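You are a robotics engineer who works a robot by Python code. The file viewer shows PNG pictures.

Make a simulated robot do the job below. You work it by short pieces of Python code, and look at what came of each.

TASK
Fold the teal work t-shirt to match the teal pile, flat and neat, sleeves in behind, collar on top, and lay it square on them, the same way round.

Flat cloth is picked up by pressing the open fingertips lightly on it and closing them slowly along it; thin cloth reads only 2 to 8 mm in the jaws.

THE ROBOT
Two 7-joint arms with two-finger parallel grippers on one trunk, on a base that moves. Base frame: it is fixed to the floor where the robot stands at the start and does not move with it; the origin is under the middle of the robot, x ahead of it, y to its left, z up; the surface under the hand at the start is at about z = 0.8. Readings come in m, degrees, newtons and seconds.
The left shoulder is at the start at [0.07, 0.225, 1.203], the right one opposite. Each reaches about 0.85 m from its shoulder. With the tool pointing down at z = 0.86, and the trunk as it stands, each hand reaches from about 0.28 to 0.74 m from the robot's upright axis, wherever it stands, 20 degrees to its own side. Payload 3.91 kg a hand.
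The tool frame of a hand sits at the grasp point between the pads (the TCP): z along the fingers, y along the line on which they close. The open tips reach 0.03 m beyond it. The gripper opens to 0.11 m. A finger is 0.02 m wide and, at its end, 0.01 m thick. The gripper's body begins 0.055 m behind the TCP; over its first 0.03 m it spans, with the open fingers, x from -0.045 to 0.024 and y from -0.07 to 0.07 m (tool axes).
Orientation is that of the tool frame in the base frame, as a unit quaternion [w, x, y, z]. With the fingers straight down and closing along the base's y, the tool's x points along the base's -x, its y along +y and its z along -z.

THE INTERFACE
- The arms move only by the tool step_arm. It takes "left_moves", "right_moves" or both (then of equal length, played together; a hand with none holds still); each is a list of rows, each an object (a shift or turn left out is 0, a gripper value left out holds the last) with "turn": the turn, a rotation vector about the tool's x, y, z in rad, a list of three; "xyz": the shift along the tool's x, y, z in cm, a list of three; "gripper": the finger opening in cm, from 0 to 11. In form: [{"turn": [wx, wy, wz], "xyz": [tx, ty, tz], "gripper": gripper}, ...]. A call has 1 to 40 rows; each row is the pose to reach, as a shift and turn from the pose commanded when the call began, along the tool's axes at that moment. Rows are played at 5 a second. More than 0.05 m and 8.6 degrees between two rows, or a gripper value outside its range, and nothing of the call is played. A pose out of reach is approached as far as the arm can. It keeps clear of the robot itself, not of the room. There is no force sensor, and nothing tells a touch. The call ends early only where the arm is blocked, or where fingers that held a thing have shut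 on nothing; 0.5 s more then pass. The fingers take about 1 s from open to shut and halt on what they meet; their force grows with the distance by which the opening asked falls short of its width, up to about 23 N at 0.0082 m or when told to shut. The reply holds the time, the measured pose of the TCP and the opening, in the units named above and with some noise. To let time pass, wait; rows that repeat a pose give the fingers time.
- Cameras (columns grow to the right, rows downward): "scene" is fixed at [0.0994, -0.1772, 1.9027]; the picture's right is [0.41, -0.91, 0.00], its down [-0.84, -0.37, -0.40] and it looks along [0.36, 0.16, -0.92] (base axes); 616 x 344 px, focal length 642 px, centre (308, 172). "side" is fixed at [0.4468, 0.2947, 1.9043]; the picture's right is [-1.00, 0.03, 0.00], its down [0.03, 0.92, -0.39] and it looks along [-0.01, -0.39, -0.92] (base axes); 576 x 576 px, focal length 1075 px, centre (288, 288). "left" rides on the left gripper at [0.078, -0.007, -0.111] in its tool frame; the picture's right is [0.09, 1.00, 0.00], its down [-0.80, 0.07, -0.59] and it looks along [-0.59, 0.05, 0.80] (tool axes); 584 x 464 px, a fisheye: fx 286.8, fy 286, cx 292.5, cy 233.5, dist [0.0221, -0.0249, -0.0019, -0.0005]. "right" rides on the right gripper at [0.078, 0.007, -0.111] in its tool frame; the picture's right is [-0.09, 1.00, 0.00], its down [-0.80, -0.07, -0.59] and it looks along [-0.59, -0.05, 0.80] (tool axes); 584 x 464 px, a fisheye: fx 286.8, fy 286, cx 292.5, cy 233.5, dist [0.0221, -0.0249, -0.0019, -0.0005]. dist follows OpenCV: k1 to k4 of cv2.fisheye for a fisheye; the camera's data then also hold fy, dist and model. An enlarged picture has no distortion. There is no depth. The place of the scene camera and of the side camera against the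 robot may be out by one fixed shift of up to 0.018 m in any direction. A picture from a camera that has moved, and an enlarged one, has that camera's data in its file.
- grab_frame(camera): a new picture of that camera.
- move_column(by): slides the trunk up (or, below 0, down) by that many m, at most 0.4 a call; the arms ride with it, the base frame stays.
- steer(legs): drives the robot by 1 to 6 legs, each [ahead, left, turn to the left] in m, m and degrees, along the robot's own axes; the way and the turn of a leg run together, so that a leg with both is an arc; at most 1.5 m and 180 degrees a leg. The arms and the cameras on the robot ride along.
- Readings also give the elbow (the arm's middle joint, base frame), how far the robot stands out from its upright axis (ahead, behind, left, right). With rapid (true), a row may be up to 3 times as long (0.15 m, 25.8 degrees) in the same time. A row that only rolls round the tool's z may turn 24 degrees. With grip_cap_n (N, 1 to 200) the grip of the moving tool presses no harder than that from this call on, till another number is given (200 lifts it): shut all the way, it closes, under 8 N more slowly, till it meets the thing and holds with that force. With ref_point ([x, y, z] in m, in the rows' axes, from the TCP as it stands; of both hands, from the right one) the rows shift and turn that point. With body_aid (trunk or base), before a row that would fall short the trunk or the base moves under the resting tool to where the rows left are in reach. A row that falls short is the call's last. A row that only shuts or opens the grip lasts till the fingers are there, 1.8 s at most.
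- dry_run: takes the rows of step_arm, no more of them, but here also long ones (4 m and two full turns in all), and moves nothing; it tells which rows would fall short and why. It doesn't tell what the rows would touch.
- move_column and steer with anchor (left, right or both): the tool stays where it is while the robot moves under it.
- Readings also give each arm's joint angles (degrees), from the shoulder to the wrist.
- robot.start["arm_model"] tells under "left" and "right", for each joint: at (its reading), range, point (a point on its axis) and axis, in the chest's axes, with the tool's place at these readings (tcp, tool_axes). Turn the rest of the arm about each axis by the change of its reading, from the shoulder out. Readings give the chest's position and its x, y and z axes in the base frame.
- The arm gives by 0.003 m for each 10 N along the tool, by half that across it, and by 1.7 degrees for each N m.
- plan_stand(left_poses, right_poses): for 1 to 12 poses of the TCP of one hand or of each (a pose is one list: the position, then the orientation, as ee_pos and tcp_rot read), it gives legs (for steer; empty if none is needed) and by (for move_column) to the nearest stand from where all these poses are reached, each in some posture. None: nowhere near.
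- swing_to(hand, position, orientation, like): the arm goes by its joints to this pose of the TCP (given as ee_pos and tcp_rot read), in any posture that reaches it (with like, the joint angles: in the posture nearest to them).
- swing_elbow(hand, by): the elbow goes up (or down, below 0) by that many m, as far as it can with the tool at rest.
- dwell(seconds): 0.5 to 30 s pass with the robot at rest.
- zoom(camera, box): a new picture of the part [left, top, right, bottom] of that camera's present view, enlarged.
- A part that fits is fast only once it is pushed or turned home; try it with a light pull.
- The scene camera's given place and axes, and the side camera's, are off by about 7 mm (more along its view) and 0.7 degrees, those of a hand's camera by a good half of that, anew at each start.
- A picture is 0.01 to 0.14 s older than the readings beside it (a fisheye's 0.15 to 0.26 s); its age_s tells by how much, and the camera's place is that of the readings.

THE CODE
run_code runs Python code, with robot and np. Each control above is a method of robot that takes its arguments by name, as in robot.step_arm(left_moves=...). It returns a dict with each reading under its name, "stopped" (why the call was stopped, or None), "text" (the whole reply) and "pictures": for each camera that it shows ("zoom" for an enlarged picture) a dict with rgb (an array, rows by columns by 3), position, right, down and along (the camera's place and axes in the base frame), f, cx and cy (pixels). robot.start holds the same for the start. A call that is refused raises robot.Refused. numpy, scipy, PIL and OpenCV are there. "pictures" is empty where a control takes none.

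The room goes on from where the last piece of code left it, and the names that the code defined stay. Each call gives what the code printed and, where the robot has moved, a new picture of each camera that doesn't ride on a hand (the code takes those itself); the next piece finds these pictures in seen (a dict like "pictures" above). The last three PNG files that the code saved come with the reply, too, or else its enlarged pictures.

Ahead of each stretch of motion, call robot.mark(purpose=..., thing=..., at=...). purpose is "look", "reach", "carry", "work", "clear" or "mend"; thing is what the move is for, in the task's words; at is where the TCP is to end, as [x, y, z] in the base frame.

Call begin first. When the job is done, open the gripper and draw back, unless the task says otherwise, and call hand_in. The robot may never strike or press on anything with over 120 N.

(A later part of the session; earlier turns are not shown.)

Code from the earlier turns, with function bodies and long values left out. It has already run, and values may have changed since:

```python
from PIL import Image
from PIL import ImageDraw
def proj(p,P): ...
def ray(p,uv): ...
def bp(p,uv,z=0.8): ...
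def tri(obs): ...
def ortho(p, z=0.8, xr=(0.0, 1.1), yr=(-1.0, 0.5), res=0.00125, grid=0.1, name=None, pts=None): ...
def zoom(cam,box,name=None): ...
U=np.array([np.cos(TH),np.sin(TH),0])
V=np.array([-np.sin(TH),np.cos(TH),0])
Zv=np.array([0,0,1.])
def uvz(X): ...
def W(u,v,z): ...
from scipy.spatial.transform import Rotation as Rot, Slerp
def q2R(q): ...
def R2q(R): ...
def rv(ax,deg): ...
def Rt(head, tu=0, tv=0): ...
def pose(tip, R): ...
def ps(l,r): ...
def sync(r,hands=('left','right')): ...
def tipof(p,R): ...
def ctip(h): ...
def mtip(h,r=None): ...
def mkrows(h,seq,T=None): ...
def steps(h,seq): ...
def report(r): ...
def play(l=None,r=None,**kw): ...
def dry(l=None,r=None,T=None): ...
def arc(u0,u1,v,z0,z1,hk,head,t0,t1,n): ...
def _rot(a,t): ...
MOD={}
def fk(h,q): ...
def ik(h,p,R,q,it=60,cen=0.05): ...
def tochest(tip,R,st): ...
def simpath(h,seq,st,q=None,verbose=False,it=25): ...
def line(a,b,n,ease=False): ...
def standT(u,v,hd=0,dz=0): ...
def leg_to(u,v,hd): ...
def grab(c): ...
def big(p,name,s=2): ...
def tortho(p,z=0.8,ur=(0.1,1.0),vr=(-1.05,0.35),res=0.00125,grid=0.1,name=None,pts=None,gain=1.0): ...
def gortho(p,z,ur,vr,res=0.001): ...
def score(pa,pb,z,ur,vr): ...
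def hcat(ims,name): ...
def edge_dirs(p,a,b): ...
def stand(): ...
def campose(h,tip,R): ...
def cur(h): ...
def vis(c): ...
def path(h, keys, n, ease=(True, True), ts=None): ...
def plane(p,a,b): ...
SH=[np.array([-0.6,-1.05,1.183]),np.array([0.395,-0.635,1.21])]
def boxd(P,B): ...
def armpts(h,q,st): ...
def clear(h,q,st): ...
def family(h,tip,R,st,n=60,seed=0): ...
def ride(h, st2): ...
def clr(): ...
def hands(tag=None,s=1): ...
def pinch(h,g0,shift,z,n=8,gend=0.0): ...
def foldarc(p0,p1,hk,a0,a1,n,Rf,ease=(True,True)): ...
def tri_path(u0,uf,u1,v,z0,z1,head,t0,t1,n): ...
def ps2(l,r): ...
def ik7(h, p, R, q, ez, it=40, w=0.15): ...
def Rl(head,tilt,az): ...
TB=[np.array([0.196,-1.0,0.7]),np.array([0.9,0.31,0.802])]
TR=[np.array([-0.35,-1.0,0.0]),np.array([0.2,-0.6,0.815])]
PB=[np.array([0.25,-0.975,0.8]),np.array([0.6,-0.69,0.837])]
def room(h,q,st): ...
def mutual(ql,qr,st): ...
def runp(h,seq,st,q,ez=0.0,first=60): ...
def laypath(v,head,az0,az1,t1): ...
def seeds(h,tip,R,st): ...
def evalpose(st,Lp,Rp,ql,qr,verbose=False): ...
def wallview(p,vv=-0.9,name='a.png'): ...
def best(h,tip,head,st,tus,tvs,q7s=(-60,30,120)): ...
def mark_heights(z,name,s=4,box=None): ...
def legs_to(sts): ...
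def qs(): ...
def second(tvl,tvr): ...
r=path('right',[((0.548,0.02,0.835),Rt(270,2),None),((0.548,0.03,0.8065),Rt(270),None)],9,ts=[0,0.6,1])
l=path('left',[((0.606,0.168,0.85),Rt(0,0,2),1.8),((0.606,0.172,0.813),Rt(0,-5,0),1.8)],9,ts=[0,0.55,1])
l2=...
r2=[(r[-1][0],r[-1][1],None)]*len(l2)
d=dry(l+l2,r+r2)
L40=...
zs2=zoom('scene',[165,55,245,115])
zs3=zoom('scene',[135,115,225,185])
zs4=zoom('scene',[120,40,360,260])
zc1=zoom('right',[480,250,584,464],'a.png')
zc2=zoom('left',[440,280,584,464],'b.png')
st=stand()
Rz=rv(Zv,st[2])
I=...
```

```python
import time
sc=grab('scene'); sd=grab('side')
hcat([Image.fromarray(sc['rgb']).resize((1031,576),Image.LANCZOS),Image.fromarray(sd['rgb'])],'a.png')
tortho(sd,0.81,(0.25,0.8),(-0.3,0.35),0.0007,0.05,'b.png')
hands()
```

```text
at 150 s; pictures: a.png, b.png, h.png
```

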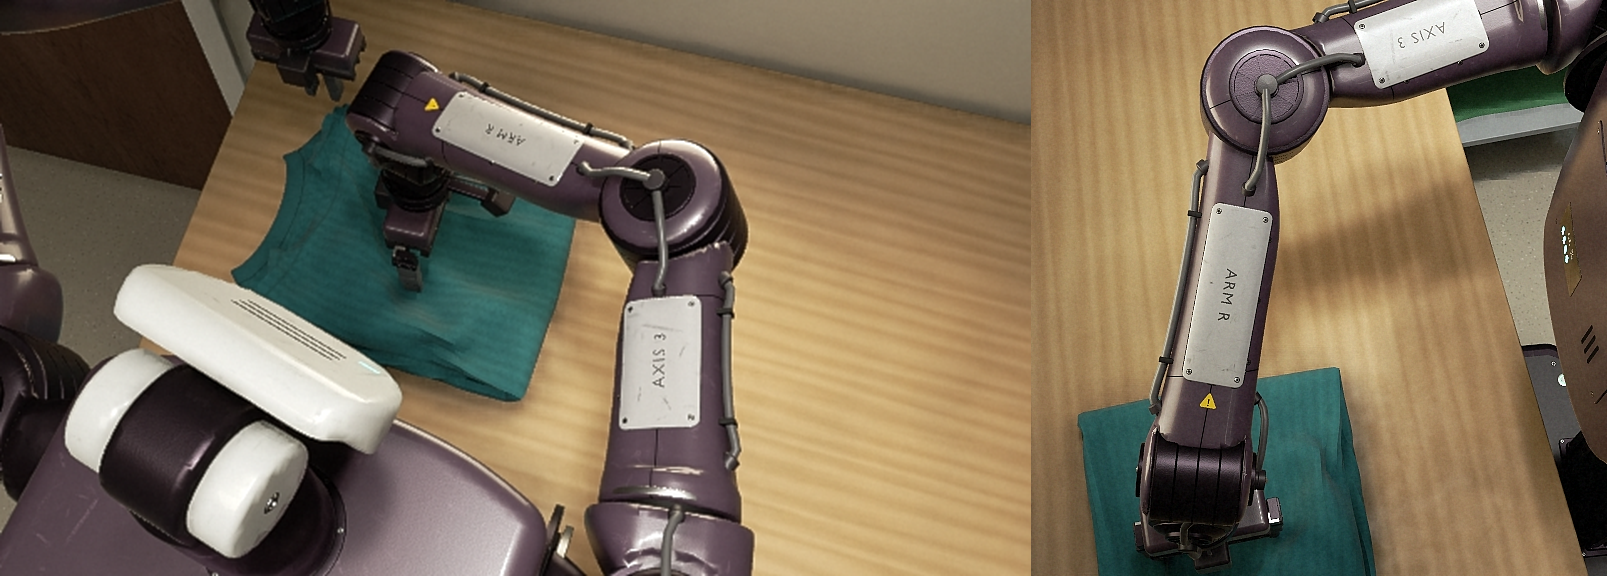

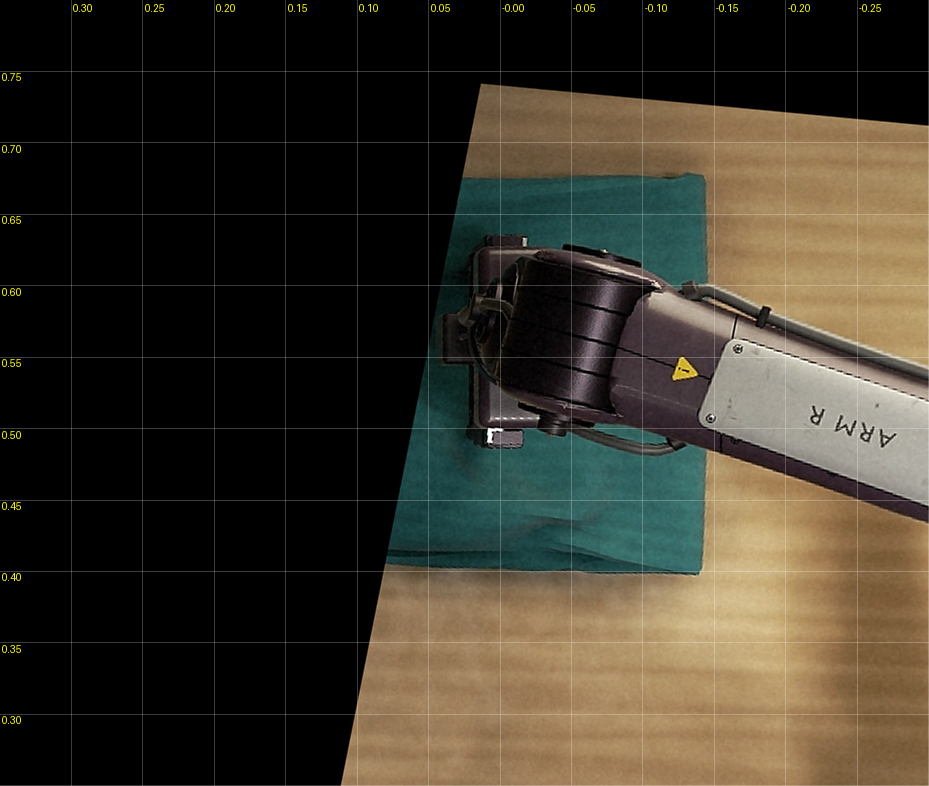

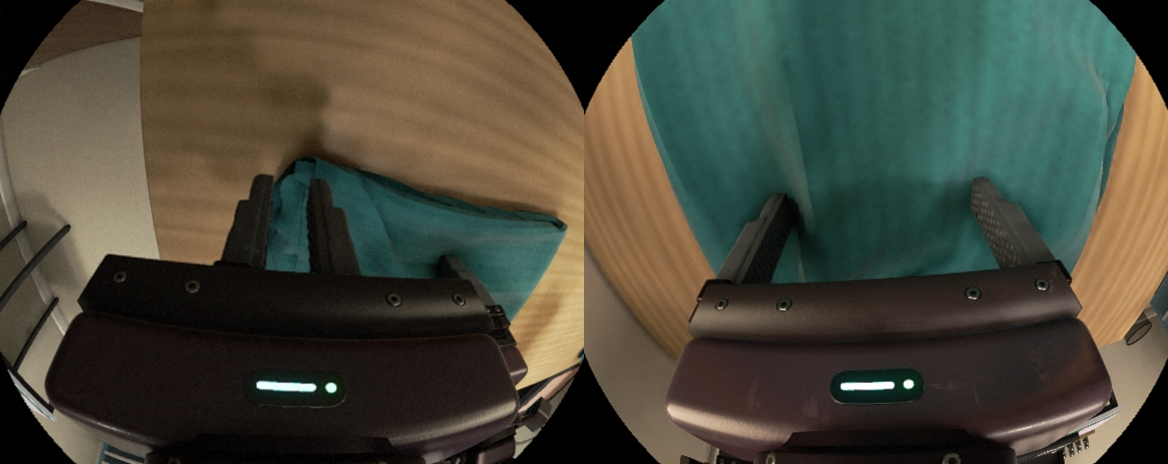

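```python
import os
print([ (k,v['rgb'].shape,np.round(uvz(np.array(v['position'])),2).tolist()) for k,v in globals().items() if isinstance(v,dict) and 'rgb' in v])
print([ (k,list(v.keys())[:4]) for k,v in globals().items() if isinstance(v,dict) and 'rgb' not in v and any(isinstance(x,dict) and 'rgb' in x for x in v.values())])
print(sorted([(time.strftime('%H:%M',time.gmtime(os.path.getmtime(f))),f) for f in os.listdir('.') if f.endswith('.png')]))
print(robot.start['pictures'].keys())
tortho(robot.start['pictures']['scene'],0.803,(0.1,1.0),(-0.7,0.35),0.00125,0.05,'a.png')
tortho(robot.start['pictures']['side'],0.803,(0.1,1.0),(-0.7,0.35),0.00125,0.05,'b.png')
```

```text
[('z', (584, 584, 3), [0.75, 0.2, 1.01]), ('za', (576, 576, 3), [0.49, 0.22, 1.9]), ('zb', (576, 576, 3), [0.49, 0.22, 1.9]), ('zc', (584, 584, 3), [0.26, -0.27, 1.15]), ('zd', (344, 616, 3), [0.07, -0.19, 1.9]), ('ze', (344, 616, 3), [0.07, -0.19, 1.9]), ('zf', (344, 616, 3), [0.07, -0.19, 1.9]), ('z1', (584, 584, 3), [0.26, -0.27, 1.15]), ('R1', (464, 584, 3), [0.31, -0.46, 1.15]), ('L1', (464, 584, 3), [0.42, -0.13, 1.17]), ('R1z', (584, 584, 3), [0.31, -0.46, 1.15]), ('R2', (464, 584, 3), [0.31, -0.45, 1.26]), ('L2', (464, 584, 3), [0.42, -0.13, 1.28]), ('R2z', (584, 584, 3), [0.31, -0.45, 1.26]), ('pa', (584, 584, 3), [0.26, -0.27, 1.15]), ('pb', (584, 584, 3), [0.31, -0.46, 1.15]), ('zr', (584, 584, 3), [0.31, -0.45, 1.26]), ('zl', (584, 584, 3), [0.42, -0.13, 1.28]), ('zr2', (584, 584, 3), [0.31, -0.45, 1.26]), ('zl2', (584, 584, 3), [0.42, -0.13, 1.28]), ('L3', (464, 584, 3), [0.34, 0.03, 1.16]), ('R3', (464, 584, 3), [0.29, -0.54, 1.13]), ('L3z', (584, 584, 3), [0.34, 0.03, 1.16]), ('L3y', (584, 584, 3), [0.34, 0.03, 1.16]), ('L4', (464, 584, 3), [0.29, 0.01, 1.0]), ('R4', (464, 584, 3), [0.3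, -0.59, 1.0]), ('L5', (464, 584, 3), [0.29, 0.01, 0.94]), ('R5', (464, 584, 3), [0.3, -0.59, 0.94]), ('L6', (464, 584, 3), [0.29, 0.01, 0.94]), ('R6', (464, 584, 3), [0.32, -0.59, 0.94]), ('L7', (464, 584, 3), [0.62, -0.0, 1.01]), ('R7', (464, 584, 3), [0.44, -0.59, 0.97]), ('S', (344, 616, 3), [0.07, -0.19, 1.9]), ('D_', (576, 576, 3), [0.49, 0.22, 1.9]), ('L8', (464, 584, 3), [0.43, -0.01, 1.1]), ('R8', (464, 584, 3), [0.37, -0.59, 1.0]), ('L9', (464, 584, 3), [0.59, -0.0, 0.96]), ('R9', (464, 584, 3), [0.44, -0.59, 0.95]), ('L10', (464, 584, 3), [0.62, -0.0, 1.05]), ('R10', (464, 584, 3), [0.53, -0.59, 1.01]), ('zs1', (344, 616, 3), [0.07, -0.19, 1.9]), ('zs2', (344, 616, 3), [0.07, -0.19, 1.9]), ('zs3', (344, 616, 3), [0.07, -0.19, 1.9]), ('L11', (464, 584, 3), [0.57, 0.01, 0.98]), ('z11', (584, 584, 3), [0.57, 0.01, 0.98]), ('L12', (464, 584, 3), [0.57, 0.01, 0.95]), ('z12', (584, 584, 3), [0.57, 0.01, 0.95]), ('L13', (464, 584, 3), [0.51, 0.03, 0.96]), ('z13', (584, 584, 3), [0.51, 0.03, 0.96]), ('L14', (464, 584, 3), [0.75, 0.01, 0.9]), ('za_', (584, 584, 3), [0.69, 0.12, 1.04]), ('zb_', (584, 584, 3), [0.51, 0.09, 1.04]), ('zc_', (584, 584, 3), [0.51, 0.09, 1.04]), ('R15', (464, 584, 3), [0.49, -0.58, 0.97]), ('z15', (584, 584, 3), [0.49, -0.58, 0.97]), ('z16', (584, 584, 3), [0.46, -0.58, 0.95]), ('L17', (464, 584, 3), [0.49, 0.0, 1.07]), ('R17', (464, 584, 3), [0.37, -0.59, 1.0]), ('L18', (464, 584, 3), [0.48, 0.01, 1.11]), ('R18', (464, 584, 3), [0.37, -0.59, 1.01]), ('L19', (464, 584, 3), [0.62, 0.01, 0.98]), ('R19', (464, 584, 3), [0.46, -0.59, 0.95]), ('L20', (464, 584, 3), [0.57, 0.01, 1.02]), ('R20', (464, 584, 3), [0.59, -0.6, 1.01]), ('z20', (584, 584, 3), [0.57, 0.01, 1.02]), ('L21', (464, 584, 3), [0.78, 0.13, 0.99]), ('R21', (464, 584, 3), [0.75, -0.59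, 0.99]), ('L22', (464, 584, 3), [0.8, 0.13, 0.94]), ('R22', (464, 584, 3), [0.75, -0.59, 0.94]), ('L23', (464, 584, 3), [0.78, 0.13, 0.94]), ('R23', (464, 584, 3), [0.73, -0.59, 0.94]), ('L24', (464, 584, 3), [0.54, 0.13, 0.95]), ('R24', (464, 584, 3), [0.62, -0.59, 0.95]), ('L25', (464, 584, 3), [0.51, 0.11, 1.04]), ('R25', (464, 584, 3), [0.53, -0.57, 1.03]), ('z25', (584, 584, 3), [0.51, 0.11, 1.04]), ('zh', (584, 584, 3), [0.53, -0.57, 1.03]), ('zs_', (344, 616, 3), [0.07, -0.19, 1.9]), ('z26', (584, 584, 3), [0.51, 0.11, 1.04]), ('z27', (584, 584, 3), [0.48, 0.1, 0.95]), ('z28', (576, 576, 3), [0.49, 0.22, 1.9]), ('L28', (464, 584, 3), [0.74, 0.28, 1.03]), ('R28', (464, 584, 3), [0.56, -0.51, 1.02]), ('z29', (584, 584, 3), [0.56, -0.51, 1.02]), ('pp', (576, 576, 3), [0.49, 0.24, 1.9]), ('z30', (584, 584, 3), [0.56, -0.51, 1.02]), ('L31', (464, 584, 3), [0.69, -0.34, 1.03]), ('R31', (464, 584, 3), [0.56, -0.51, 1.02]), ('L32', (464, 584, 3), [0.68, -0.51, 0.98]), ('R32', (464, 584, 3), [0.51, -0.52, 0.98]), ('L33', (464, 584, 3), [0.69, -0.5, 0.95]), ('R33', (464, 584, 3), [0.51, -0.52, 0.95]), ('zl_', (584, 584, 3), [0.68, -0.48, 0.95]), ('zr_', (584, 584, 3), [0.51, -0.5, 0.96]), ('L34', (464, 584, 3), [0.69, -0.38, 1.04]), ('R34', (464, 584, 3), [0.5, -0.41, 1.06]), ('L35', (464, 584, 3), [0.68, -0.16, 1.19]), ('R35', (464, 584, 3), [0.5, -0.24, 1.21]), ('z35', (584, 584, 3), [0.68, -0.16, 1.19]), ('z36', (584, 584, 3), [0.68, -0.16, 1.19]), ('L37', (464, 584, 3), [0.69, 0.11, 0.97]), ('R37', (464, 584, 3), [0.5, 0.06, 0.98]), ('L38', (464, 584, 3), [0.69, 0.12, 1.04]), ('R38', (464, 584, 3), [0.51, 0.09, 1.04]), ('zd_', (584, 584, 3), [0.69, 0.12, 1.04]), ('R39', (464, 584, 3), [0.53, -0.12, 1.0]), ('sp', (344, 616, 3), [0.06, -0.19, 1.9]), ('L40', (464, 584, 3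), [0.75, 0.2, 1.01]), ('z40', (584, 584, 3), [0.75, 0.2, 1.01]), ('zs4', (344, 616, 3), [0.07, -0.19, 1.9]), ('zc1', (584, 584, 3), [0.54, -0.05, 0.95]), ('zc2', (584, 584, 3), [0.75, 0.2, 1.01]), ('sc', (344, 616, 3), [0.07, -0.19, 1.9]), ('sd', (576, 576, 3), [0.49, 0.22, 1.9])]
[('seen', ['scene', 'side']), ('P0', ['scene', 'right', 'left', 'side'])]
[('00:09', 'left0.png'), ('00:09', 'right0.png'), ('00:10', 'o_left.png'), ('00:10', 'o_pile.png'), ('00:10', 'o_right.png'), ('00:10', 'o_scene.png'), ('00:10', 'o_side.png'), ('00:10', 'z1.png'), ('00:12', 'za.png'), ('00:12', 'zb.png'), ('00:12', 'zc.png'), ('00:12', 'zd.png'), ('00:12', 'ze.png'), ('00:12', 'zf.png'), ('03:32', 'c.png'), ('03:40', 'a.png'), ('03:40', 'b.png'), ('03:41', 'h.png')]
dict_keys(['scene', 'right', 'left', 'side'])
at 150 s; pictures: a.png, b.png
```

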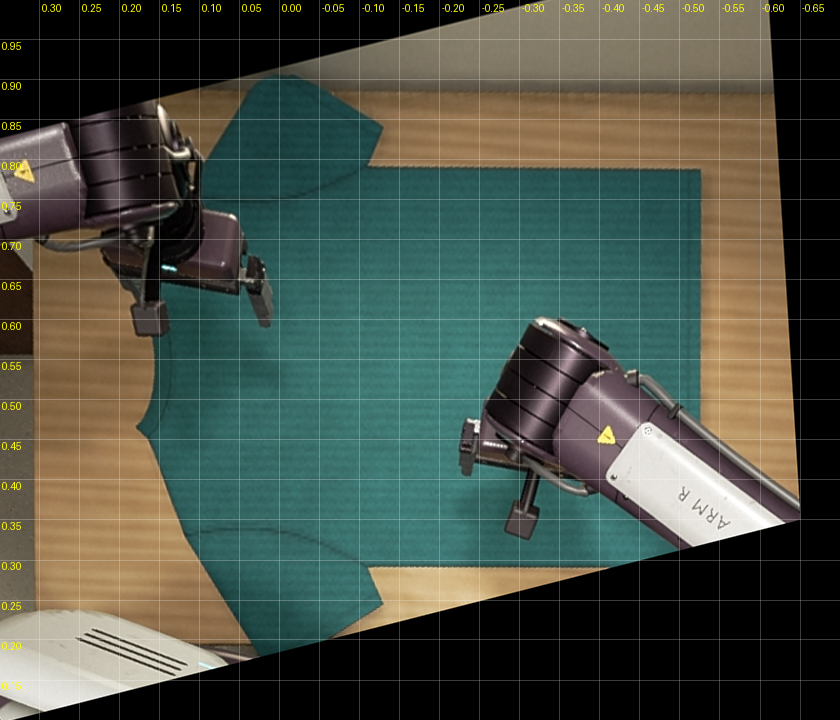

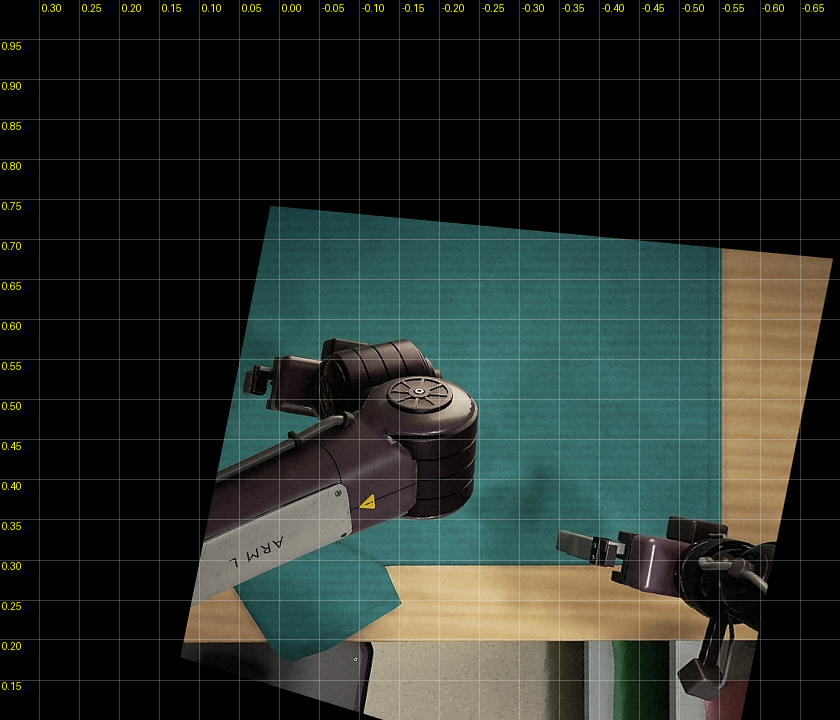

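```python
ql0,qr0=qs()
print(np.degrees(ql0).round(0),np.degrees(qr0).round(0))
print({h:np.degrees(MOD[h]['lim']).round(0).tolist() for h in MOD})
print(SH,TB,TR,PB)
def relpose(tip,R,st1,st2):
    Rz=rv(Zv,st2[2]-st1[2]); p=np.array(tip)-np.array([st1[0],st1[1],st1[3]])
    return (Rz@p+np.array([st2[0],st2[1],st2[3]]),Rz@R,None)
def show(tag,ol,orr,st,every=1):
    for i,(a,b) in enumerate(zip(ol,orr)):
        if i%every and i!=len(ol)-1: continue
        rr=room('right',b[0],st); rl=room('left',a[0],st)
        print(tag,i,'eL %.3f eR %.3f'%(a[1],b[1]),'mut %.3f'%mutual(a[0],b[0],st),'R shelf %.3f low %.3f wall %.3f'%rr[:3],'L shelf %.3f low %.3f'%rl[:2],'elR',rr[3].round(2),'qL',np.degrees(a[0]).round(0).astype(int),'qR',np.degrees(b[0]).round(0).astype(int))
for P in [(0.0,-0.10,-25,1.215),(0.0,-0.10,-25,1.05)]:
    Ls=line((np.array([0.627,-0.094,0.88]),Rt(-19.5,5),None),(np.array([0.611,-0.125,0.805]),Rt(0,0,10),None),3)
    Rs_=line((np.array([0.45,-0.198,0.88]),Rt(250),None),(np.array([0.455,-0.12,0.805]),Rt(180,0,10),None),3)
    ol=runp('left',Ls,P,ql0); orr=runp('right',Rs_,P,qr0); show('pick',ol,orr,P)
```

```text
[ 102.   41. -121.   83.  -64.    8.  -42.] [  90.  -10. -113.   69.  -68.    7.   75.]
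{'left': [[-66.0, 170.0], [-23.0, 147.0], [-147.0, 147.0], [2.0, 144.0], [-84.0, 84.0], [-115.0, 115.0], [-172.0, 172.0]], 'right': [[-66.0, 170.0], [-23.0, 147.0], [-147.0, 147.0], [2.0, 144.0], [-84.0, 84.0], [-115.0, 115.0], [-172.0, 172.0]]}
[array([-0.6  , -1.05 ,  1.183]), array([ 0.395, -0.635,  1.21 ])] [array([ 0.196, -1.   ,  0.7  ]), array([0.9  , 0.31 , 0.802])] [array([-0.35, -1.  ,  0.  ]), array([ 0.2  , -0.6  ,  0.815])] [array([ 0.25 , -0.975,  0.8  ]), array([ 0.6  , -0.69 ,  0.837])]
pick 0 eL 0.000 eR 0.000 mut 0.043 R shelf 0.171 low 0.118 wall 0.368 L shelf 0.514 low 0.118 elR [ 0.26 -0.39  1.21] qL [  91   36 -105   74  -78    0  -39] qR [  91  -11 -105   68  -74   10   98]
pick 1 eL 0.000 eR 0.000 mut 0.032 R shelf 0.187 low 0.092 wall 0.370 L shelf 0.500 low 0.092 elR [ 0.27 -0.37  1.21] qL [  91   29 -113   69  -75    4  -31] qR [  91  -14 -112   66  -65   15  124]
pick 2 eL 0.000 eR 0.000 mut 0.019 R shelf 0.202 low 0.066 wall 0.380 L shelf 0.488 low 0.066 elR [ 0.27 -0.36  1.21] qL [  92   21 -123   62  -72   12  -23] qR [  92  -17 -119   66  -54   18  153]
pick 0 eL 0.000 eR 0.000 mut 0.043 R shelf 0.176 low 0.118 wall 0.368 L shelf 0.514 low 0.118 elR [ 0.24 -0.38  1.16] qL [ 121   32 -124   80  -81   24  -36] qR [ 113   -9 -101   72  -81   29  100]
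pick 1 eL 0.000 eR 0.000 mut 0.026 R shelf 0.181 low 0.092 wall 0.370 L shelf 0.500 low 0.092 elR [ 0.25 -0.38  1.13] qL [ 118   27 -125   76  -81   25  -29] qR [106 -10 -97  70 -81  23 124]
pick 2 eL 0.000 eR 0.000 mut 0.011 R shelf 0.191 low 0.066 wall 0.380 L shelf 0.488 low 0.066 elR [ 0.26 -0.38  1.09] qL [ 114   21 -128   72  -81   27  -22] qR [ 98 -11 -92  70 -81  15 147]
at 150 s; pictures: none, as the robot has not moved
```

```python
def segd(P,a,b):
    a=np.array(a);b=np.array(b); t=np.clip((P-a)@(b-a)/((b-a)@(b-a)),0,1); return np.linalg.norm(P-(a+t[:,None]*(b-a)),axis=1)
def brk(h,q,st):
    P,rad,el=armpts(h,q,st)
    d=np.minimum(segd(P,(0.365,-0.995,1.085),(0.365,-0.842,1.177)),segd(P,(0.365,-0.995,1.177),(0.365,-0.80,1.177)))
    return float((d-rad-0.012).min())
def show(tag,ol,orr,st,every=1):
    for i,(a,b) in enumerate(zip(ol,orr)):
        if i%every and i!=len(ol)-1: continue
        rr=room('right',b[0],st); rl=room('left',a[0],st)
        print(tag,i,'e %.3f %.3f'%(a[1],b[1]),'mut %.3f'%mutual(a[0],b[0],st),'R sh %.3f br %.3f low %.3f wall %.3f'%(rr[0],brk('right',b[0],st),rr[1],rr[2]),'L sh %.3f low %.3f'%rl[:2],'elR',rr[3].round(2),'qL',np.degrees(a[0]).round(0).astype(int),'qR',np.degrees(b[0]).round(0).astype(int))
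def Rq(head,tilt,az,lean=0):
    return rv(U,-lean)@Rl(head,tilt,az)
def lay(v,head,az0,t1,az1,lean1,n=8):
    R0=Rl(head,110,az0); R1=Rq(head,t1,az1,lean1); sl=Slerp([0,1],Rot.from_matrix([R0,R1])); out=[]
    for s in np.linspace(0,1,n):
        f=np.clip((s-0.25)/0.75,0,1)
        out.append((np.array([0.59-0.31*s,v,1.16-0.31*s]),sl(f).as_matrix(),None))
    return out
print(U,V,Zv)
print(np.round(Rq(270,40,0,20).T@np.stack([U,V,Zv],1),2))
Pp=(0.0,-0.10,-25,1.05); F=(0.0,-0.30,-35,1.05)
Lp=lay(-0.752,90,-35,40,0,22); Rp=lay(-0.908,270,-24,40,0,22)
# pick -> hang
Lh=relpose(Lp[0][0]+np.array([0.04,0,0.02]),Lp[0][1],F,Pp); Rh=relpose(Rp[0][0]+np.array([0.04,0,0.02]),Rp[0][1],F,Pp)
print(Lh[0],Rh[0])
def hangseq(cL,cR,RL0,RR0,Lh,Rh,n=12):
    c0=(cL+cR)/2; c1=(Lh[0]+Rh[0])/2; d0=(cL-cR)/2; d1=(Lh[0]-Rh[0])/2
    a0=np.degrees(np.arctan2(d0[1],d0[0])); a1=np.degrees(np.arctan2(d1[1],d1[0])); L=[];Rr=[]
    sL=Slerp([0,1],Rot.from_matrix([RL0,rv(Zv,a0-a1)@Lh[1]])); sR=Slerp([0,1],Rot.from_matrix([RR0,rv(Zv,a0-a1)@Rh[1]]))
    for s in np.linspace(0,1,n+1)[1:]:
        sz=np.clip(s/0.6,0,1); sy=np.clip((s-0.3)/0.7,0,1); sp=np.clip((s-0.1)/0.9,0,1)
        c=c0+(c1-c0)*np.array([sy,sy,sz]); a=np.radians(a0+(a1-a0)*sy); d=np.linalg.norm(d0)*np.array([np.cos(a),np.sin(a),0])
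        Y=rv(Zv,(a1-a0)*sy)
        L.append((c+d,Y@sL(sp).as_matrix(),None)); Rr.append((c-d,Y@sR(sp).as_matrix(),None))
    return L,Rr
Ls,Rs_=hangseq(np.array([0.611,-0.13,0.805]),np.array([0.455,-0.125,0.805]),Rt(0,0,10),Rt(180,0,10),Lh,Rh)
qa,qb=ol[-1][0],orr[-1][0]
o1=runp('left',Ls,Pp,qa); o2=runp('right',Rs_,Pp,qb); show('hang',o1,o2,Pp)
o3=runp('left',Lp,F,o1[-1][0]); o4=runp('right',Rp,F,o2[-1][0]); show('lay',o3,o4,F)
```

```text
[0.9857 0.1685 0.    ] [-0.1685  0.9857  0.    ] [0. 0. 1.]
[[-0.   -0.94  0.34]
 [-0.77 -0.22 -0.6 ]
 [ 0.64 -0.26 -0.72]]
[ 0.6989 -0.4357  1.18  ] [ 0.726  -0.5894  1.18  ]
hang 0 e 0.000 0.000 mut 0.004 R sh 0.181 br 0.347 low 0.118 wall 0.380 L sh 0.471 low 0.118 elR [ 0.25 -0.38  1.14] qL [ 122   17 -134   71  -81   36  -24] qR [107 -10 -93  70 -81  24 149]
hang 1 e 0.000 0.004 mut -0.002 R sh 0.238 br 0.414 low 0.172 wall 0.376 L sh 0.496 low 0.172 elR [ 0.23 -0.32  1.2 ] qL [ 128   22 -133   71  -81   44  -30] qR [ 124  -20 -104   63  -81   43  148]
hang 2 e 0.000 0.054 mut 0.032 R sh 0.243 br 0.441 low 0.218 wall 0.398 L sh 0.509 low 0.176 elR [ 0.2  -0.3   1.24] qL [ 133   26 -134   68  -81   53  -37] qR [ 136  -20 -107   67  -81   50  151]
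hang 3 e 0.000 0.094 mut 0.062 R sh 0.247 br 0.472 low 0.259 wall 0.409 L sh 0.515 low 0.176 elR [ 0.16 -0.29  1.28] qL [ 135   26 -135   61  -81   64  -39] qR [ 147  -20 -113   70  -81   55  143]
hang 4 e 0.000 0.108 mut 0.101 R sh 0.249 br 0.493 low 0.262 wall 0.397 L sh 0.517 low 0.176 elR [ 0.13 -0.28  1.3 ] qL [ 132   30 -122   54  -81   60  -28] qR [ 154  -20 -120   71  -81   52  125]
hang 5 e 0.000 0.099 mut 0.123 R sh 0.250 br 0.493 low 0.262 wall 0.378 L sh 0.502 low 0.176 elR [ 0.12 -0.27  1.3 ] qL [125  36 -96  55 -81  43 -15] qR [ 158  -20 -126   70  -81   42  107]
hang 6 e 0.000 0.067 mut 0.105 R sh 0.249 br 0.457 low 0.262 wall 0.352 L sh 0.478 low 0.176 elR [ 0.13 -0.28  1.3 ] qL [111  38 -63  60 -81  17  -4] qR [ 156  -20 -130   64  -81   29   92]
hang 7 e 0.000 0.010 mut 0.064 R sh 0.246 br 0.439 low 0.262 wall 0.307 L sh 0.454 low 0.175 elR [ 0.16 -0.29  1.28] qL [ 88  31 -27  72 -81 -16  -1] qR [ 148  -20 -131   57  -81   11   84]
hang 8 e 0.000 0.000 mut 0.056 R sh 0.151 br 0.348 low 0.262 wall 0.271 L sh 0.422 low 0.173 elR [ 0.18 -0.41  1.25] qL [ 86  39 -44  88 -55 -21   9] qR [ 132    0 -108   66  -81  -31   73]
hang 9 e 0.000 0.000 mut 0.055 R sh 0.085 br 0.248 low 0.171 wall 0.236 L sh 0.369 low 0.173 elR [ 0.18 -0.54  1.05] qL [ 87  38 -59  93 -31 -36   7] qR [ 89  22 -63  83 -19 -71 -12]
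hang 10 e 0.000 0.000 mut 0.053 R sh 0.075 br 0.223 low 0.163 wall 0.199 L sh 0.318 low 0.173 elR [ 0.16 -0.56  1.05] qL [ 89  29 -74  88   1 -49 -10] qR [ 88  29 -74  76   3 -45 -18]
hang 11 e 0.000 0.000 mut 0.051 R sh 0.072 br 0.196 low 0.164 wall 0.161 L sh 0.261 low 0.173 elR [ 0.17 -0.55  1.05] qL [ 90  13 -87  71  33 -52 -30] qR [ 89  26 -83  57  17 -17 -11]
lay 0 e 0.000 0.000 mut 0.051 R sh 0.039 br 0.026 low 0.160 wall 0.044 L sh 0.045 low 0.173 elR [ 0.05 -0.8   1.05] qL [ 90  12 -93  76  41 -58 -34] qR [ 89  36 -88  70  20 -22  -9]
lay 1 e 0.000 0.000 mut 0.051 R sh 0.048 br 0.020 low 0.146 wall 0.044 L sh 0.056 low 0.156 elR [ 0.   -0.81  1.05] qL [  91    8 -103   79   55  -65  -39] qR [ 90  44 -98  81  29 -25  -8]
lay 2 e 0.000 0.000 mut 0.051 R sh 0.058 br 0.036 low 0.115 wall 0.043 L sh 0.070 low 0.123 elR [-0.04 -0.82  1.05] qL [  91    2 -112   79   70  -74  -45] qR [  91   53 -104   91   32  -25   -9]
lay 3 e 0.000 0.000 mut 0.050 R sh 0.058 br 0.044 low 0.108 wall 0.039 L sh 0.091 low 0.107 elR [-0.1  -0.82  1.05] qL [  91   -8 -113   76   81  -92  -50] qR [  91   65 -101  102   15  -22  -11]
lay 4 e 0.000 0.000 mut 0.047 R sh 0.058 br 0.070 low 0.086 wall 0.035 L sh 0.109 low 0.085 elR [-0.15 -0.81  1.05] qL [  91  -13 -112   75   79 -107  -42] qR [ 91  74 -96 109  -3 -19 -12]
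lay 5 e 0.000 0.000 mut 0.044 R sh 0.058 br 0.102 low 0.067 wall 0.032 L sh 0.111 low 0.066 elR [-0.18 -0.8   1.05] qL [  84  -17 -104   75   69 -112  -33] qR [ 90  80 -92 112 -20 -16 -13]
lay 6 e 0.000 0.000 mut 0.040 R sh 0.057 br 0.137 low 0.056 wall 0.030 L sh 0.115 low 0.056 elR [-0.19 -0.8   1.05] qL [  73  -19  -93   75   53 -112  -19] qR [ 89  83 -88 114 -35 -14 -15]
lay 7 e 0.002 0.000 mut 0.037 R sh 0.058 br 0.175 low 0.051 wall 0.029 L sh 0.122 low 0.024 elR [-0.19 -0.8   1.05] qL [  56  -20  -75   79   14 -109   12] qR [ 88  83 -86 113 -49 -13 -18]
at 150 s; pictures: none, as the robot has not moved
```

```python
def hangseq(cL,cR,RL0,RR0,Lh,Rh,n=12,zz=(0,0.75),yy=(0.25,1),pp=(0.05,0.85),xx=(0.0,1),ss=None):
    c0=(cL+cR)/2; c1=(Lh[0]+Rh[0])/2; d0=(cL-cR)/2; d1=(Lh[0]-Rh[0])/2
    a0=np.degrees(np.arctan2(d0[1],d0[0])); a1=np.degrees(np.arctan2(d1[1],d1[0])); L=[];Rr=[]
    sL=Slerp([0,1],Rot.from_matrix([RL0,rv(Zv,a0-a1)@Lh[1]])); sR=Slerp([0,1],Rot.from_matrix([RR0,rv(Zv,a0-a1)@Rh[1]]))
    def f(s,ab):
        x=float(np.clip((s-ab[0])/(ab[1]-ab[0]),0,1)); return 0.5*x+0.5*x*x*(3-2*x)
    for s in (np.linspace(0,1,n+1)[1:] if ss is None else ss):
        sz,sy,sp,sx=f(s,zz),f(s,yy),f(s,pp),f(s,xx)
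        c=c0+(c1-c0)*np.array([sx,sx,sz]); a=np.radians(a0+(a1-a0)*sy); d=np.linalg.norm(d0)*np.array([np.cos(a),np.sin(a),0])
        Y=rv(Zv,(a1-a0)*sy)
        L.append((c+d,Y@sL(sp).as_matrix(),None)); Rr.append((c-d,Y@sR(sp).as_matrix(),None))
    return L,Rr
def marg(h,q):
    m=MOD[h]['lim']; return float(np.degrees(np.minimum(q-m[:,0],m[:,1]-q)).min())
t0=time.time()
cL,cR=np.array([0.611,-0.13,0.805]),np.array([0.455,-0.125,0.805])
for Pp in [(0.0,-0.03,-18,1.05),(0.0,0.0,-20,1.05),(0.0,-0.06,-18,1.05),(-0.03,-0.03,-12,1.05),(0.0,-0.03,-18,1.215)]:
    a=runp('left',[(cL+[0,0,0.06],Rt(0,0,10),None),(cL,Rt(0,0,10),None)],Pp,ql0); b=runp('right',[(cR+[0,0,0.06],Rt(225,0,10),None),(cR,Rt(180,0,10),None)],Pp,qr0)
    print(Pp,'pick e %.3f %.3f mut %.3f'%(a[-1][1],b[-1][1],mutual(a[-1][0],b[-1][0],Pp)),np.degrees(a[-1][0]).round(),np.degrees(b[-1][0]).round())
    Lh=relpose(Lp[0][0]+np.array([0.03,0,0.02]),Lp[0][1],F,Pp); Rh=relpose(Rp[0][0]+np.array([0.03,0,0.02]),Rp[0][1],F,Pp)
    for yy,pp,xx in [((0.25,1),(0.05,0.85),(0,1)),((0.1,0.85),(0.05,0.85),(0,1)),((0.35,1),(0.05,0.85),(0,0.8)),((0.35,1),(0.3,1),(0,0.8))]:
        Ls,Rs_=hangseq(cL,cR,Rt(0,0,10),Rt(180,0,10),Lh,Rh,n=10,yy=yy,pp=pp,xx=xx)
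        o1=runp('left',Ls,Pp,a[-1][0],first=20); o2=runp('right',Rs_,Pp,b[-1][0],first=20)
        print('   ',yy,pp,xx,'e %.3f %.3f'%(max(x[1] for x in o1),max(x[1] for x in o2)),'mut %.3f'%min(mutual(x[0],y[0],Pp) for x,y in zip(o1,o2)),'wall %.3f'%min(room('right',y[0],Pp)[2] for y in o2),'jump',np.degrees(max(np.abs(o2[i+1][0]-o2[i][0]).max() for i in range(9))).round(),np.degrees(max(np.abs(o1[i+1][0]-o1[i][0]).max() for i in range(9))).round(),Lh[0].round(2),Rh[0].round(2))
print(time.time()-t0)
```

```text
(0.0, -0.03, -18, 1.05) pick e 0.000 0.000 mut -0.016 [ 107.  -10. -138.   39.  -81.   46.  -30.] [ 98.  11. -93.  86. -81.  14. 148.]
    (0.25, 1) (0.05, 0.85) (0, 1) e 0.017 0.078 mut -0.036 wall 0.117 jump 86.0 85.0 [ 0.73 -0.28  1.18] [ 0.77 -0.43  1.18]
    (0.1, 0.85) (0.05, 0.85) (0, 1) e 0.005 0.005 mut -0.031 wall 0.117 jump 82.0 48.0 [ 0.73 -0.28  1.18] [ 0.77 -0.43  1.18]
    (0.35, 1) (0.05, 0.85) (0, 0.8) e 0.127 0.115 mut -0.046 wall 0.117 jump 84.0 74.0 [ 0.73 -0.28  1.18] [ 0.77 -0.43  1.18]
    (0.35, 1) (0.3, 1) (0, 0.8) e 0.141 0.181 mut -0.094 wall 0.060 jump 28.0 96.0 [ 0.73 -0.28  1.18] [ 0.77 -0.43  1.18]
(0.0, 0.0, -20, 1.05) pick e 0.001 0.000 mut -0.020 [ 105.  -14. -144.   33.  -81.   52.  -30.] [ 99.  13. -93.  85. -81.  15. 144.]
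    (0.25, 1) (0.05, 0.85) (0, 1) e 0.022 0.071 mut -0.029 wall 0.131 jump 84.0 71.0 [ 0.72 -0.28  1.18] [ 0.76 -0.43  1.18]
    (0.1, 0.85) (0.05, 0.85) (0, 1) e 0.011 0.000 mut -0.027 wall 0.131 jump 79.0 50.0 [ 0.72 -0.28  1.18] [ 0.76 -0.43  1.18]
    (0.35, 1) (0.05, 0.85) (0, 0.8) e 0.045 0.106 mut -0.038 wall 0.131 jump 82.0 38.0 [ 0.72 -0.28  1.18] [ 0.76 -0.43  1.18]
    (0.35, 1) (0.3, 1) (0, 0.8) e 0.149 0.181 mut -0.099 wall 0.072 jump 29.0 82.0 [ 0.72 -0.28  1.18] [ 0.76 -0.43  1.18]
(0.0, -0.06, -18, 1.05) pick e 0.000 0.000 mut -0.006 [ 109.   -2. -132.   49.  -81.   38.  -28.] [ 98.   7. -92.  83. -81.  13. 150.]
    (0.25, 1) (0.05, 0.85) (0, 1) e 0.008 0.087 mut -0.042 wall 0.117 jump 87.0 64.0 [ 0.73 -0.31  1.18] [ 0.77 -0.46  1.18]
    (0.1, 0.85) (0.05, 0.85) (0, 1) e 0.000 0.015 mut -0.024 wall 0.117 jump 78.0 44.0 [ 0.73 -0.31  1.18] [ 0.77 -0.46  1.18]
    (0.35, 1) (0.05, 0.85) (0, 0.8) e 0.127 0.122 mut -0.040 wall 0.117 jump 85.0 74.0 [ 0.73 -0.31  1.18] [ 0.77 -0.46  1.18]
    (0.35, 1) (0.3, 1) (0, 0.8) e 0.134 0.091 mut -0.041 wall 0.117 jump 83.0 92.0 [ 0.73 -0.31  1.18] [ 0.77 -0.46  1.18]
(-0.03, -0.03, -12, 1.05) pick e 0.031 0.000 mut -0.031 [ 102.  -20. -144.   25.  -79.   51.  -35.] [ 99.  17. -94.  84. -81.  14. 147.]
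    (0.25, 1) (0.05, 0.85) (0, 1) e 0.161 0.083 mut -0.051 wall 0.109 jump 87.0 67.0 [ 0.72 -0.2   1.18] [ 0.78 -0.35  1.18]
    (0.1, 0.85) (0.05, 0.85) (0, 1) e 0.046 0.005 mut -0.042 wall 0.109 jump 81.0 67.0 [ 0.72 -0.2   1.18] [ 0.78 -0.35  1.18]
    (0.35, 1) (0.05, 0.85) (0, 0.8) e 0.127 0.125 mut -0.052 wall 0.109 jump 85.0 75.0 [ 0.72 -0.2   1.18] [ 0.78 -0.35  1.18]
    (0.35, 1) (0.3, 1) (0, 0.8) e 0.154 0.087 mut -0.034 wall 0.109 jump 84.0 81.0 [ 0.72 -0.2   1.18] [ 0.78 -0.35  1.18]
(0.0, -0.03, -18, 1.215) pick e 0.000 0.000 mut -0.011 [  85.  -15. -144.   24.  -69.   40.  -25.] [  91.    6. -116.   81.  -56.   11.  149.]
    (0.25, 1) (0.05, 0.85) (0, 1) e 0.013 0.068 mut -0.041 wall 0.117 jump 85.0 67.0 [ 0.73 -0.28  1.34] [ 0.77 -0.43  1.34]
    (0.1, 0.85) (0.05, 0.85) (0, 1) e 0.000 0.000 mut -0.022 wall 0.117 jump 76.0 39.0 [ 0.73 -0.28  1.34] [ 0.77 -0.43  1.34]
    (0.35, 1) (0.05, 0.85) (0, 0.8) e 0.036 0.109 mut -0.042 wall 0.117 jump 83.0 37.0 [ 0.73 -0.28  1.34] [ 0.77 -0.43  1.34]
    (0.35, 1) (0.3, 1) (0, 0.8) e 0.138 0.181 mut -0.099 wall 0.060 jump 41.0 82.0 [ 0.73 -0.28  1.34] [ 0.77 -0.43  1.34]
2.6035408973693848
at 150 s; pictures: none, as the robot has not moved
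```

```python
def keyseq(keys,ns,half):
    # keys: (centre, yaw of the hand line, RL, RR with the yaw taken out)
    L=[];Rr=[]
    for k0,k1,n in zip(keys[:-1],keys[1:],ns):
        sL=Slerp([0,1],Rot.from_matrix([k0[2],k1[2]])); sR=Slerp([0,1],Rot.from_matrix([k0[3],k1[3]]))
        for s in np.linspace(0,1,n+1)[1:]:
            c=k0[0]+(k1[0]-k0[0])*s; a=k0[1]+(k1[1]-k0[1])*s; d=half*np.array([np.cos(np.radians(a)),np.sin(np.radians(a)),0]); Y=rv(Zv,a)
            L.append((c+d,Y@sL(s).as_matrix(),None)); Rr.append((c-d,Y@sR(s).as_matrix(),None))
    return L,Rr
def endkey(Lh,Rh):
    d=(Lh[0]-Rh[0])/2; a=np.degrees(np.arctan2(d[1],d[0])); return ((Lh[0]+Rh[0])/2,a,rv(Zv,-a)@Lh[1],rv(Zv,-a)@Rh[1])
def trial(st,k1,k2,qa,qb,ez=0.0,ns=(5,8)):
    k0=((cL+cR)/2,0,Rt(0,0,10),Rt(180,0,10))
    Ls,Rs_=keyseq([k0,k1,k2],ns,0.078)
    o1=runp('left',Ls,st,qa,ez=ez,first=20); o2=runp('right',Rs_,st,qb,ez=ez,first=20)
    e=max(max(x[1] for x in o1),max(x[1] for x in o2)); mu=min(mutual(x[0],y[0],st) for x,y in zip(o1,o2))
    j=np.degrees(max(max(np.abs(o[i+1][0]-o[i][0]).max() for i in range(len(o)-1)) for o in (o1,o2)))
    return e,mu,j,o1,o2
rng=np.random.default_rng(0); t0=time.time(); RES={}
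for st in [(0.091,-0.028,-5.5,1.215),(0.0,-0.10,-25,1.215),(0.0,-0.12,-20,1.215)]:
    a=runp('left',[(cL+[0,0,0.06],Rt(0,0,10),None),(cL,Rt(0,0,10),None)],st,ql0); b=runp('right',[(cR+[0,0,0.06],Rt(225,0,10),None),(cR,Rt(180,0,10),None)],st,qr0)
    print(st,'pick e %.3f %.3f mut %.3f'%(a[-1][1],b[-1][1],mutual(a[-1][0],b[-1][0],st)),np.degrees(a[-1][0]).round(),np.degrees(b[-1][0]).round())
    back=0.03 if st[0]<0.05 else -0.09
    Lh=relpose(Lp[0][0]+np.array([back*0.82,-back*0.57,0.02]),Lp[0][1],F,st); Rh=relpose(Rp[0][0]+np.array([back*0.82,-back*0.57,0.02]),Rp[0][1],F,st); k2=endkey(Lh,Rh)
    out=[]
    for it in range(110):
        x=[rng.uniform(0.45,0.65),rng.uniform(-0.3,-0.05),rng.uniform(0,35),rng.uniform(0,35),rng.uniform(-45,10),rng.uniform(0,35),rng.uniform(-30,30)]
        k1=(np.array([x[0],x[1],1.15]),x[2],Rt(0,x[3],x[4]),Rt(180,x[5],x[6]))
        e,mu,j,_,_=trial(st,k1,k2,a[-1][0],b[-1][0])
        out.append((e*20+max(0,0.02-mu)*10+j/200+x[2]/150,e,mu,j,x))
    out.sort(key=lambda z:z[0]); RES[st]=out
    for o in out[:5]: print('   c %.2f e %.3f mu %.3f j %.0f'%o[:4],np.round(o[4],2))
print(time.time()-t0)
```

```text
(0.091, -0.028, -5.5, 1.215) pick e 0.005 0.000 mut 0.012 [  82.  -20. -112.   34.  -81.    8.  -29.] [  92.   32. -117.  114.  -56.   -6.  163.]
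   c 0.34 e 0.000 mu 0.042 j 64 [  0.58  -0.15   2.58   8.62 -13.41  13.8   29.52]
   c 0.35 e 0.000 mu 0.024 j 66 [  0.61  -0.25   2.63  19.29 -34.45   2.36  16.4 ]
   c 0.35 e 0.000 mu 0.024 j 64 [  0.62  -0.24   5.33   6.98 -21.23  17.93 -18.32]
   c 0.35 e 0.000 mu 0.036 j 68 [  0.49  -0.2    2.2   25.41 -40.17  13.83  22.41]
   c 0.36 e 0.000 mu 0.039 j 58 [  0.61  -0.2   10.29   9.7  -25.15  20.19   1.67]
(0.0, -0.1, -25, 1.215) pick e 0.000 0.000 mut 0.019 [  92.   19. -123.   61.  -72.   13.  -22.] [  92.  -16. -119.   67.  -54.   18.  153.]
   c 0.26 e 0.000 mu 0.038 j 36 [  0.65  -0.3   12.98  11.7  -22.69  30.42  -3.7 ]
   c 0.26 e 0.000 mu 0.040 j 52 [  0.48  -0.22   0.46  32.6  -27.34  29.5   27.72]
   c 0.27 e 0.000 mu 0.051 j 47 [  0.59  -0.23   4.98   6.77 -44.16  24.09  29.38]
   c 0.28 e 0.000 mu 0.051 j 49 [  0.45  -0.27   5.64  12.38 -44.34  32.55 -15.63]
   c 0.29 e 0.000 mu 0.051 j 50 [  0.56  -0.13   5.39  11.14 -42.09  34.88  -4.57]
(0.0, -0.12, -20, 1.215) pick e 0.000 0.000 mut 0.014 [  92.   13. -125.   57.  -71.   16.  -25.] [  91.  -12. -118.   71.  -54.   15.  156.]
   c 0.27 e 0.000 mu 0.048 j 45 [  0.51  -0.25   6.88  13.27 -26.51  32.94   6.3 ]
   c 0.28 e 0.000 mu 0.041 j 53 [ 0.58 -0.13  1.66 14.51 -7.44 31.61 26.76]
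   c 0.30 e 0.000 mu 0.028 j 60 [  0.47  -0.15   0.14  25.61 -24.73   9.2   27.06]
   c 0.31 e 0.000 mu 0.042 j 47 [  0.61  -0.24  10.33  14.57 -25.04  32.88   8.83]
   c 0.31 e 0.000 mu 0.048 j 51 [  0.49  -0.19   8.59  25.23 -34.87  31.01  23.82]
48.548309326171875
at 150 s; pictures: none, as the robot has not moved
```

```python
P4=(0.0,-0.10,-25,1.215)
st=stand()
tl=relpose((0.613,-0.115,0.885),Rt(0,0,5),P4,st); tr=relpose((0.452,-0.135,0.885),Rt(186,0,5),P4,st)
print(tl[0],tr[0])
r=path('right',[((0.548,0.03,0.835),Rt(270),10.5),(tr[0],tr[1],3.4)],11,ts=np.array([0,0.2,1]))
l=path('left',[(tl[0],tl[1],3.4)],11)
print(steps('left',l),steps('right',r)); d=dry(l,r); print(d)
```

```text
[0.6733 0.1626 0.8853] [0.5283 0.09   0.8853]
(np.float64(0.00395668253562804), np.float64(2.300510795679146)) (np.float64(0.013434881701947541), np.float64(8.883606141615422))
every row is in reach
at 150 s; pictures: scene, side
```

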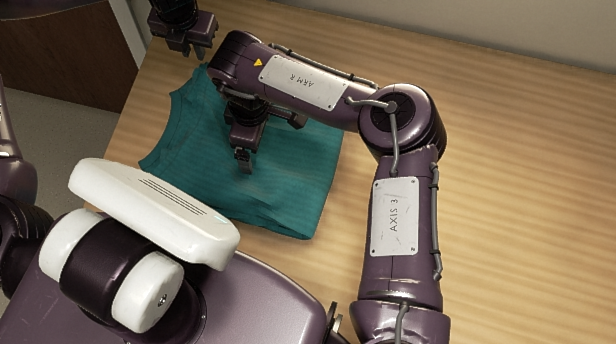

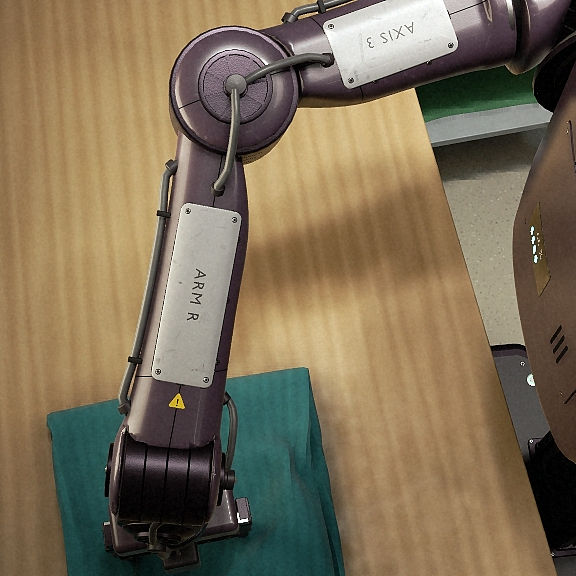

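```python
r=path('right',[((0.548,0.03,0.835),Rt(270),10.5),(tr[0],tr[1],3.4)],12,ts=np.array([0,0.2,1]))
l=path('left',[(tl[0],tl[1],3.4)],12)
print(steps('left',l),steps('right',r))
robot.mark(purpose='reach',thing='fold end of the teal t-shirt',at=[float(a) for a in W(0.455,-0.125,0.835)])
play(l,r)
L41,R41=hands(s=1.3)
S41=grab('scene'); tortho(S41,0.81,(0.3,0.8),(-0.25,0.32),0.0007,0.05,'a.png')
```

```text
(np.float64(0.003567055142590201), np.float64(2.0727374495723025)) (np.float64(0.012247895465643152), np.float64(8.004041177099035))
t 152.8 stopped None base [0.0939, -0.0122, 4.2] chest z 1.2146
  left tip [0.6738 0.1649 0.885 ] err mm [ 0.5  2.3 -0.3] grip 0.0336 q [103.2, 30.7, -120.1, 75.2, -75.0, 14.9, -21.7] elbow [0.4553 0.3016 1.266 ]
  right tip [0.5283 0.0917 0.8847] err mm [ 0.   1.7 -0.6] grip 0.0336 q [95.2, -13.4, -103.5, 70.2, -73.2, 12.0, 143.7] elbow [ 0.4297 -0.1982  1.236 ]
at 153 s; pictures: scene, side, h.png, a.png
```

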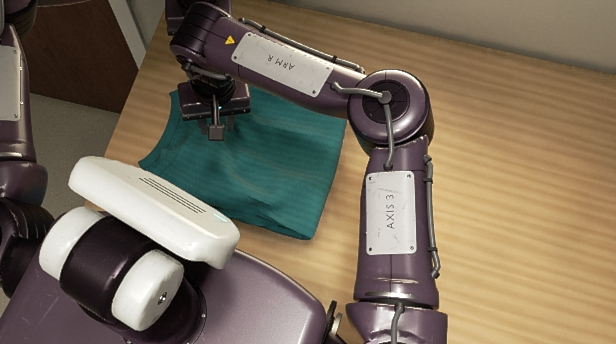

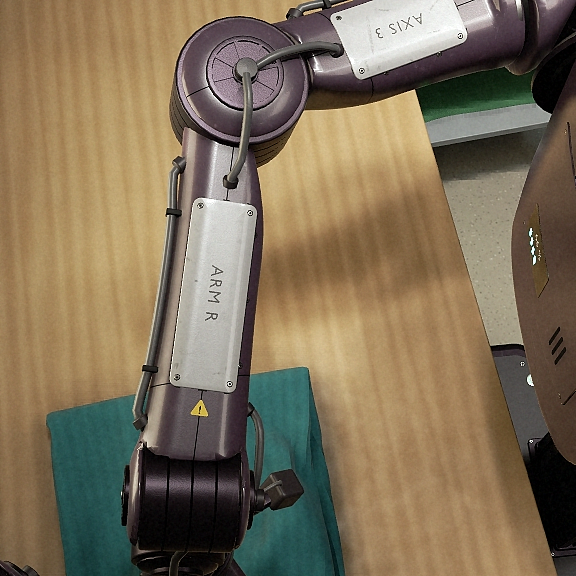

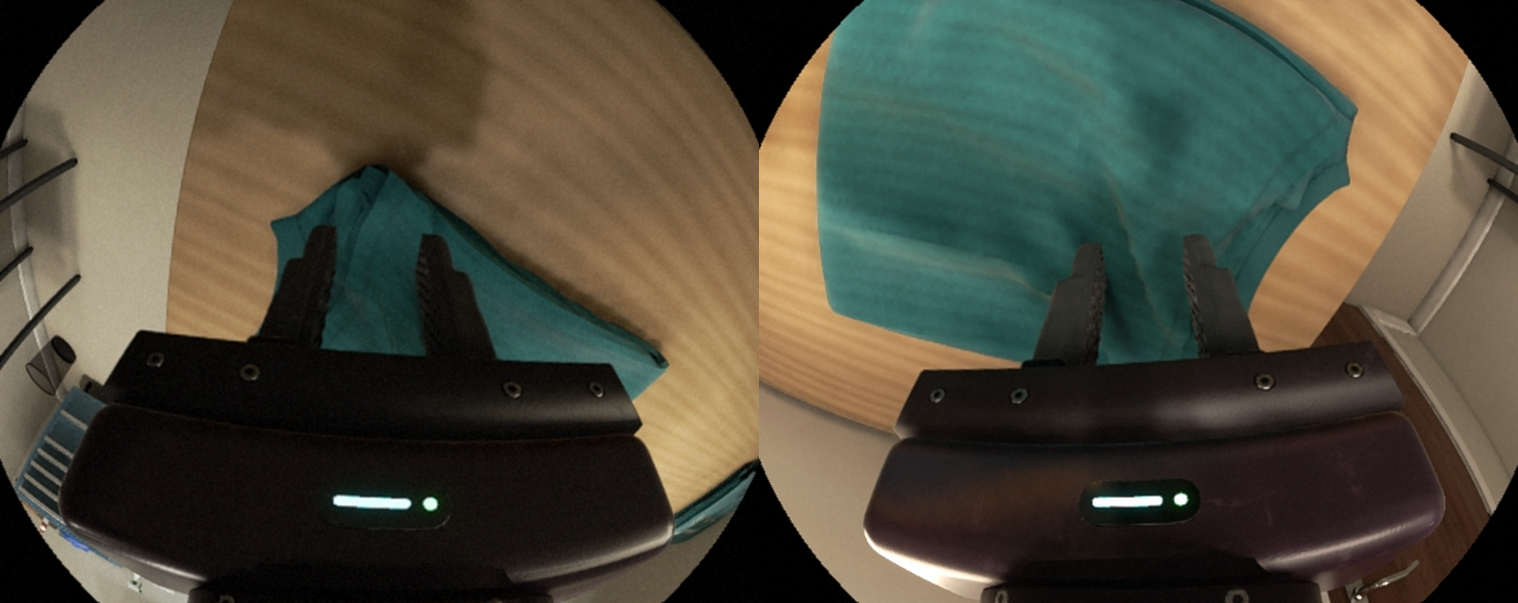

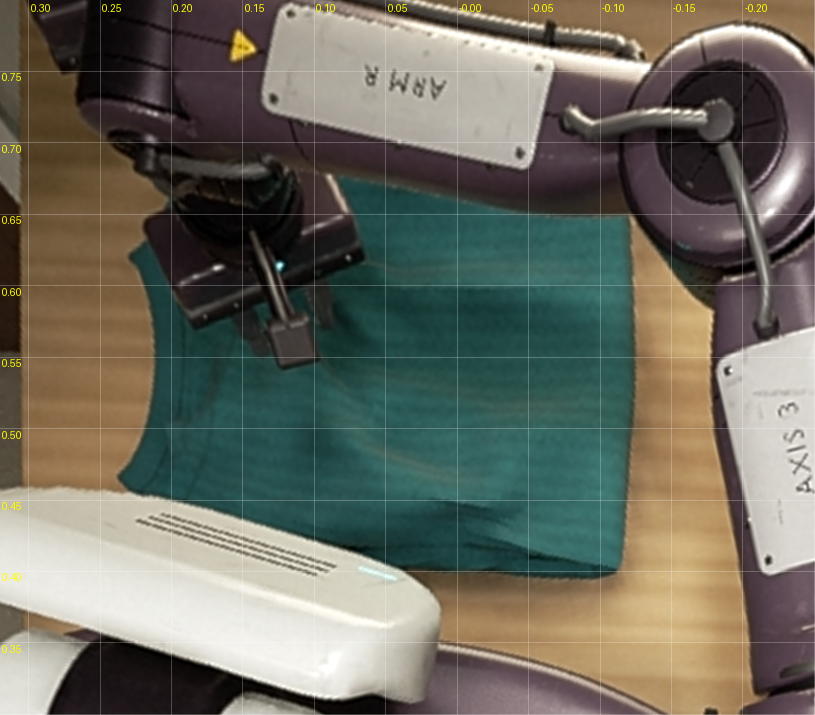

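```python
lg=leg_to(0.0,-0.10,-25); print(lg)
r=robot.steer(legs=[lg]); sync(r); report(r); clr()
L42,R42=hands(s=1.3)
S42=grab('scene'); D42=grab('side')
hcat([tortho(p,0.81,(0.33,0.75),(-0.25,0.3),0.0008,0.05,gain=g) for p,g in ((S42,1.2),(D42,1.2))],'a.png')
hcat([tortho(p,0.81,(0.33,0.75),(-0.25,0.3),0.0008,0.05,gain=g) for p,g in ((L42,1.6),(R42,1.0))],'b.png')
```

```text
[-0.06866753671377697, -0.09386978908756168, -19.5]
t 154.9 stopped None base [0.0184, -0.1009, -15.7] chest z 1.2146
  left tip [ 0.6127 -0.1143  0.8851] err mm [0. 0. 0.] grip 0.0336 q [103.2, 30.7, -120.1, 75.2, -75.0, 14.9, -21.7] elbow [0.4523 0.0881 1.266 ]
  right tip [ 0.4513 -0.1348  0.8848] err mm [0. 0. 0.] grip 0.0336 q [95.2, -13.6, -103.6, 69.9, -73.3, 12.2, 143.5] elbow [ 0.2618 -0.3735  1.236 ]
  shelf clearance right 0.185 stand [  0.001  -0.103 -25.4     1.215]
at 155 s; pictures: scene, side, h.png, a.png, b.png
```

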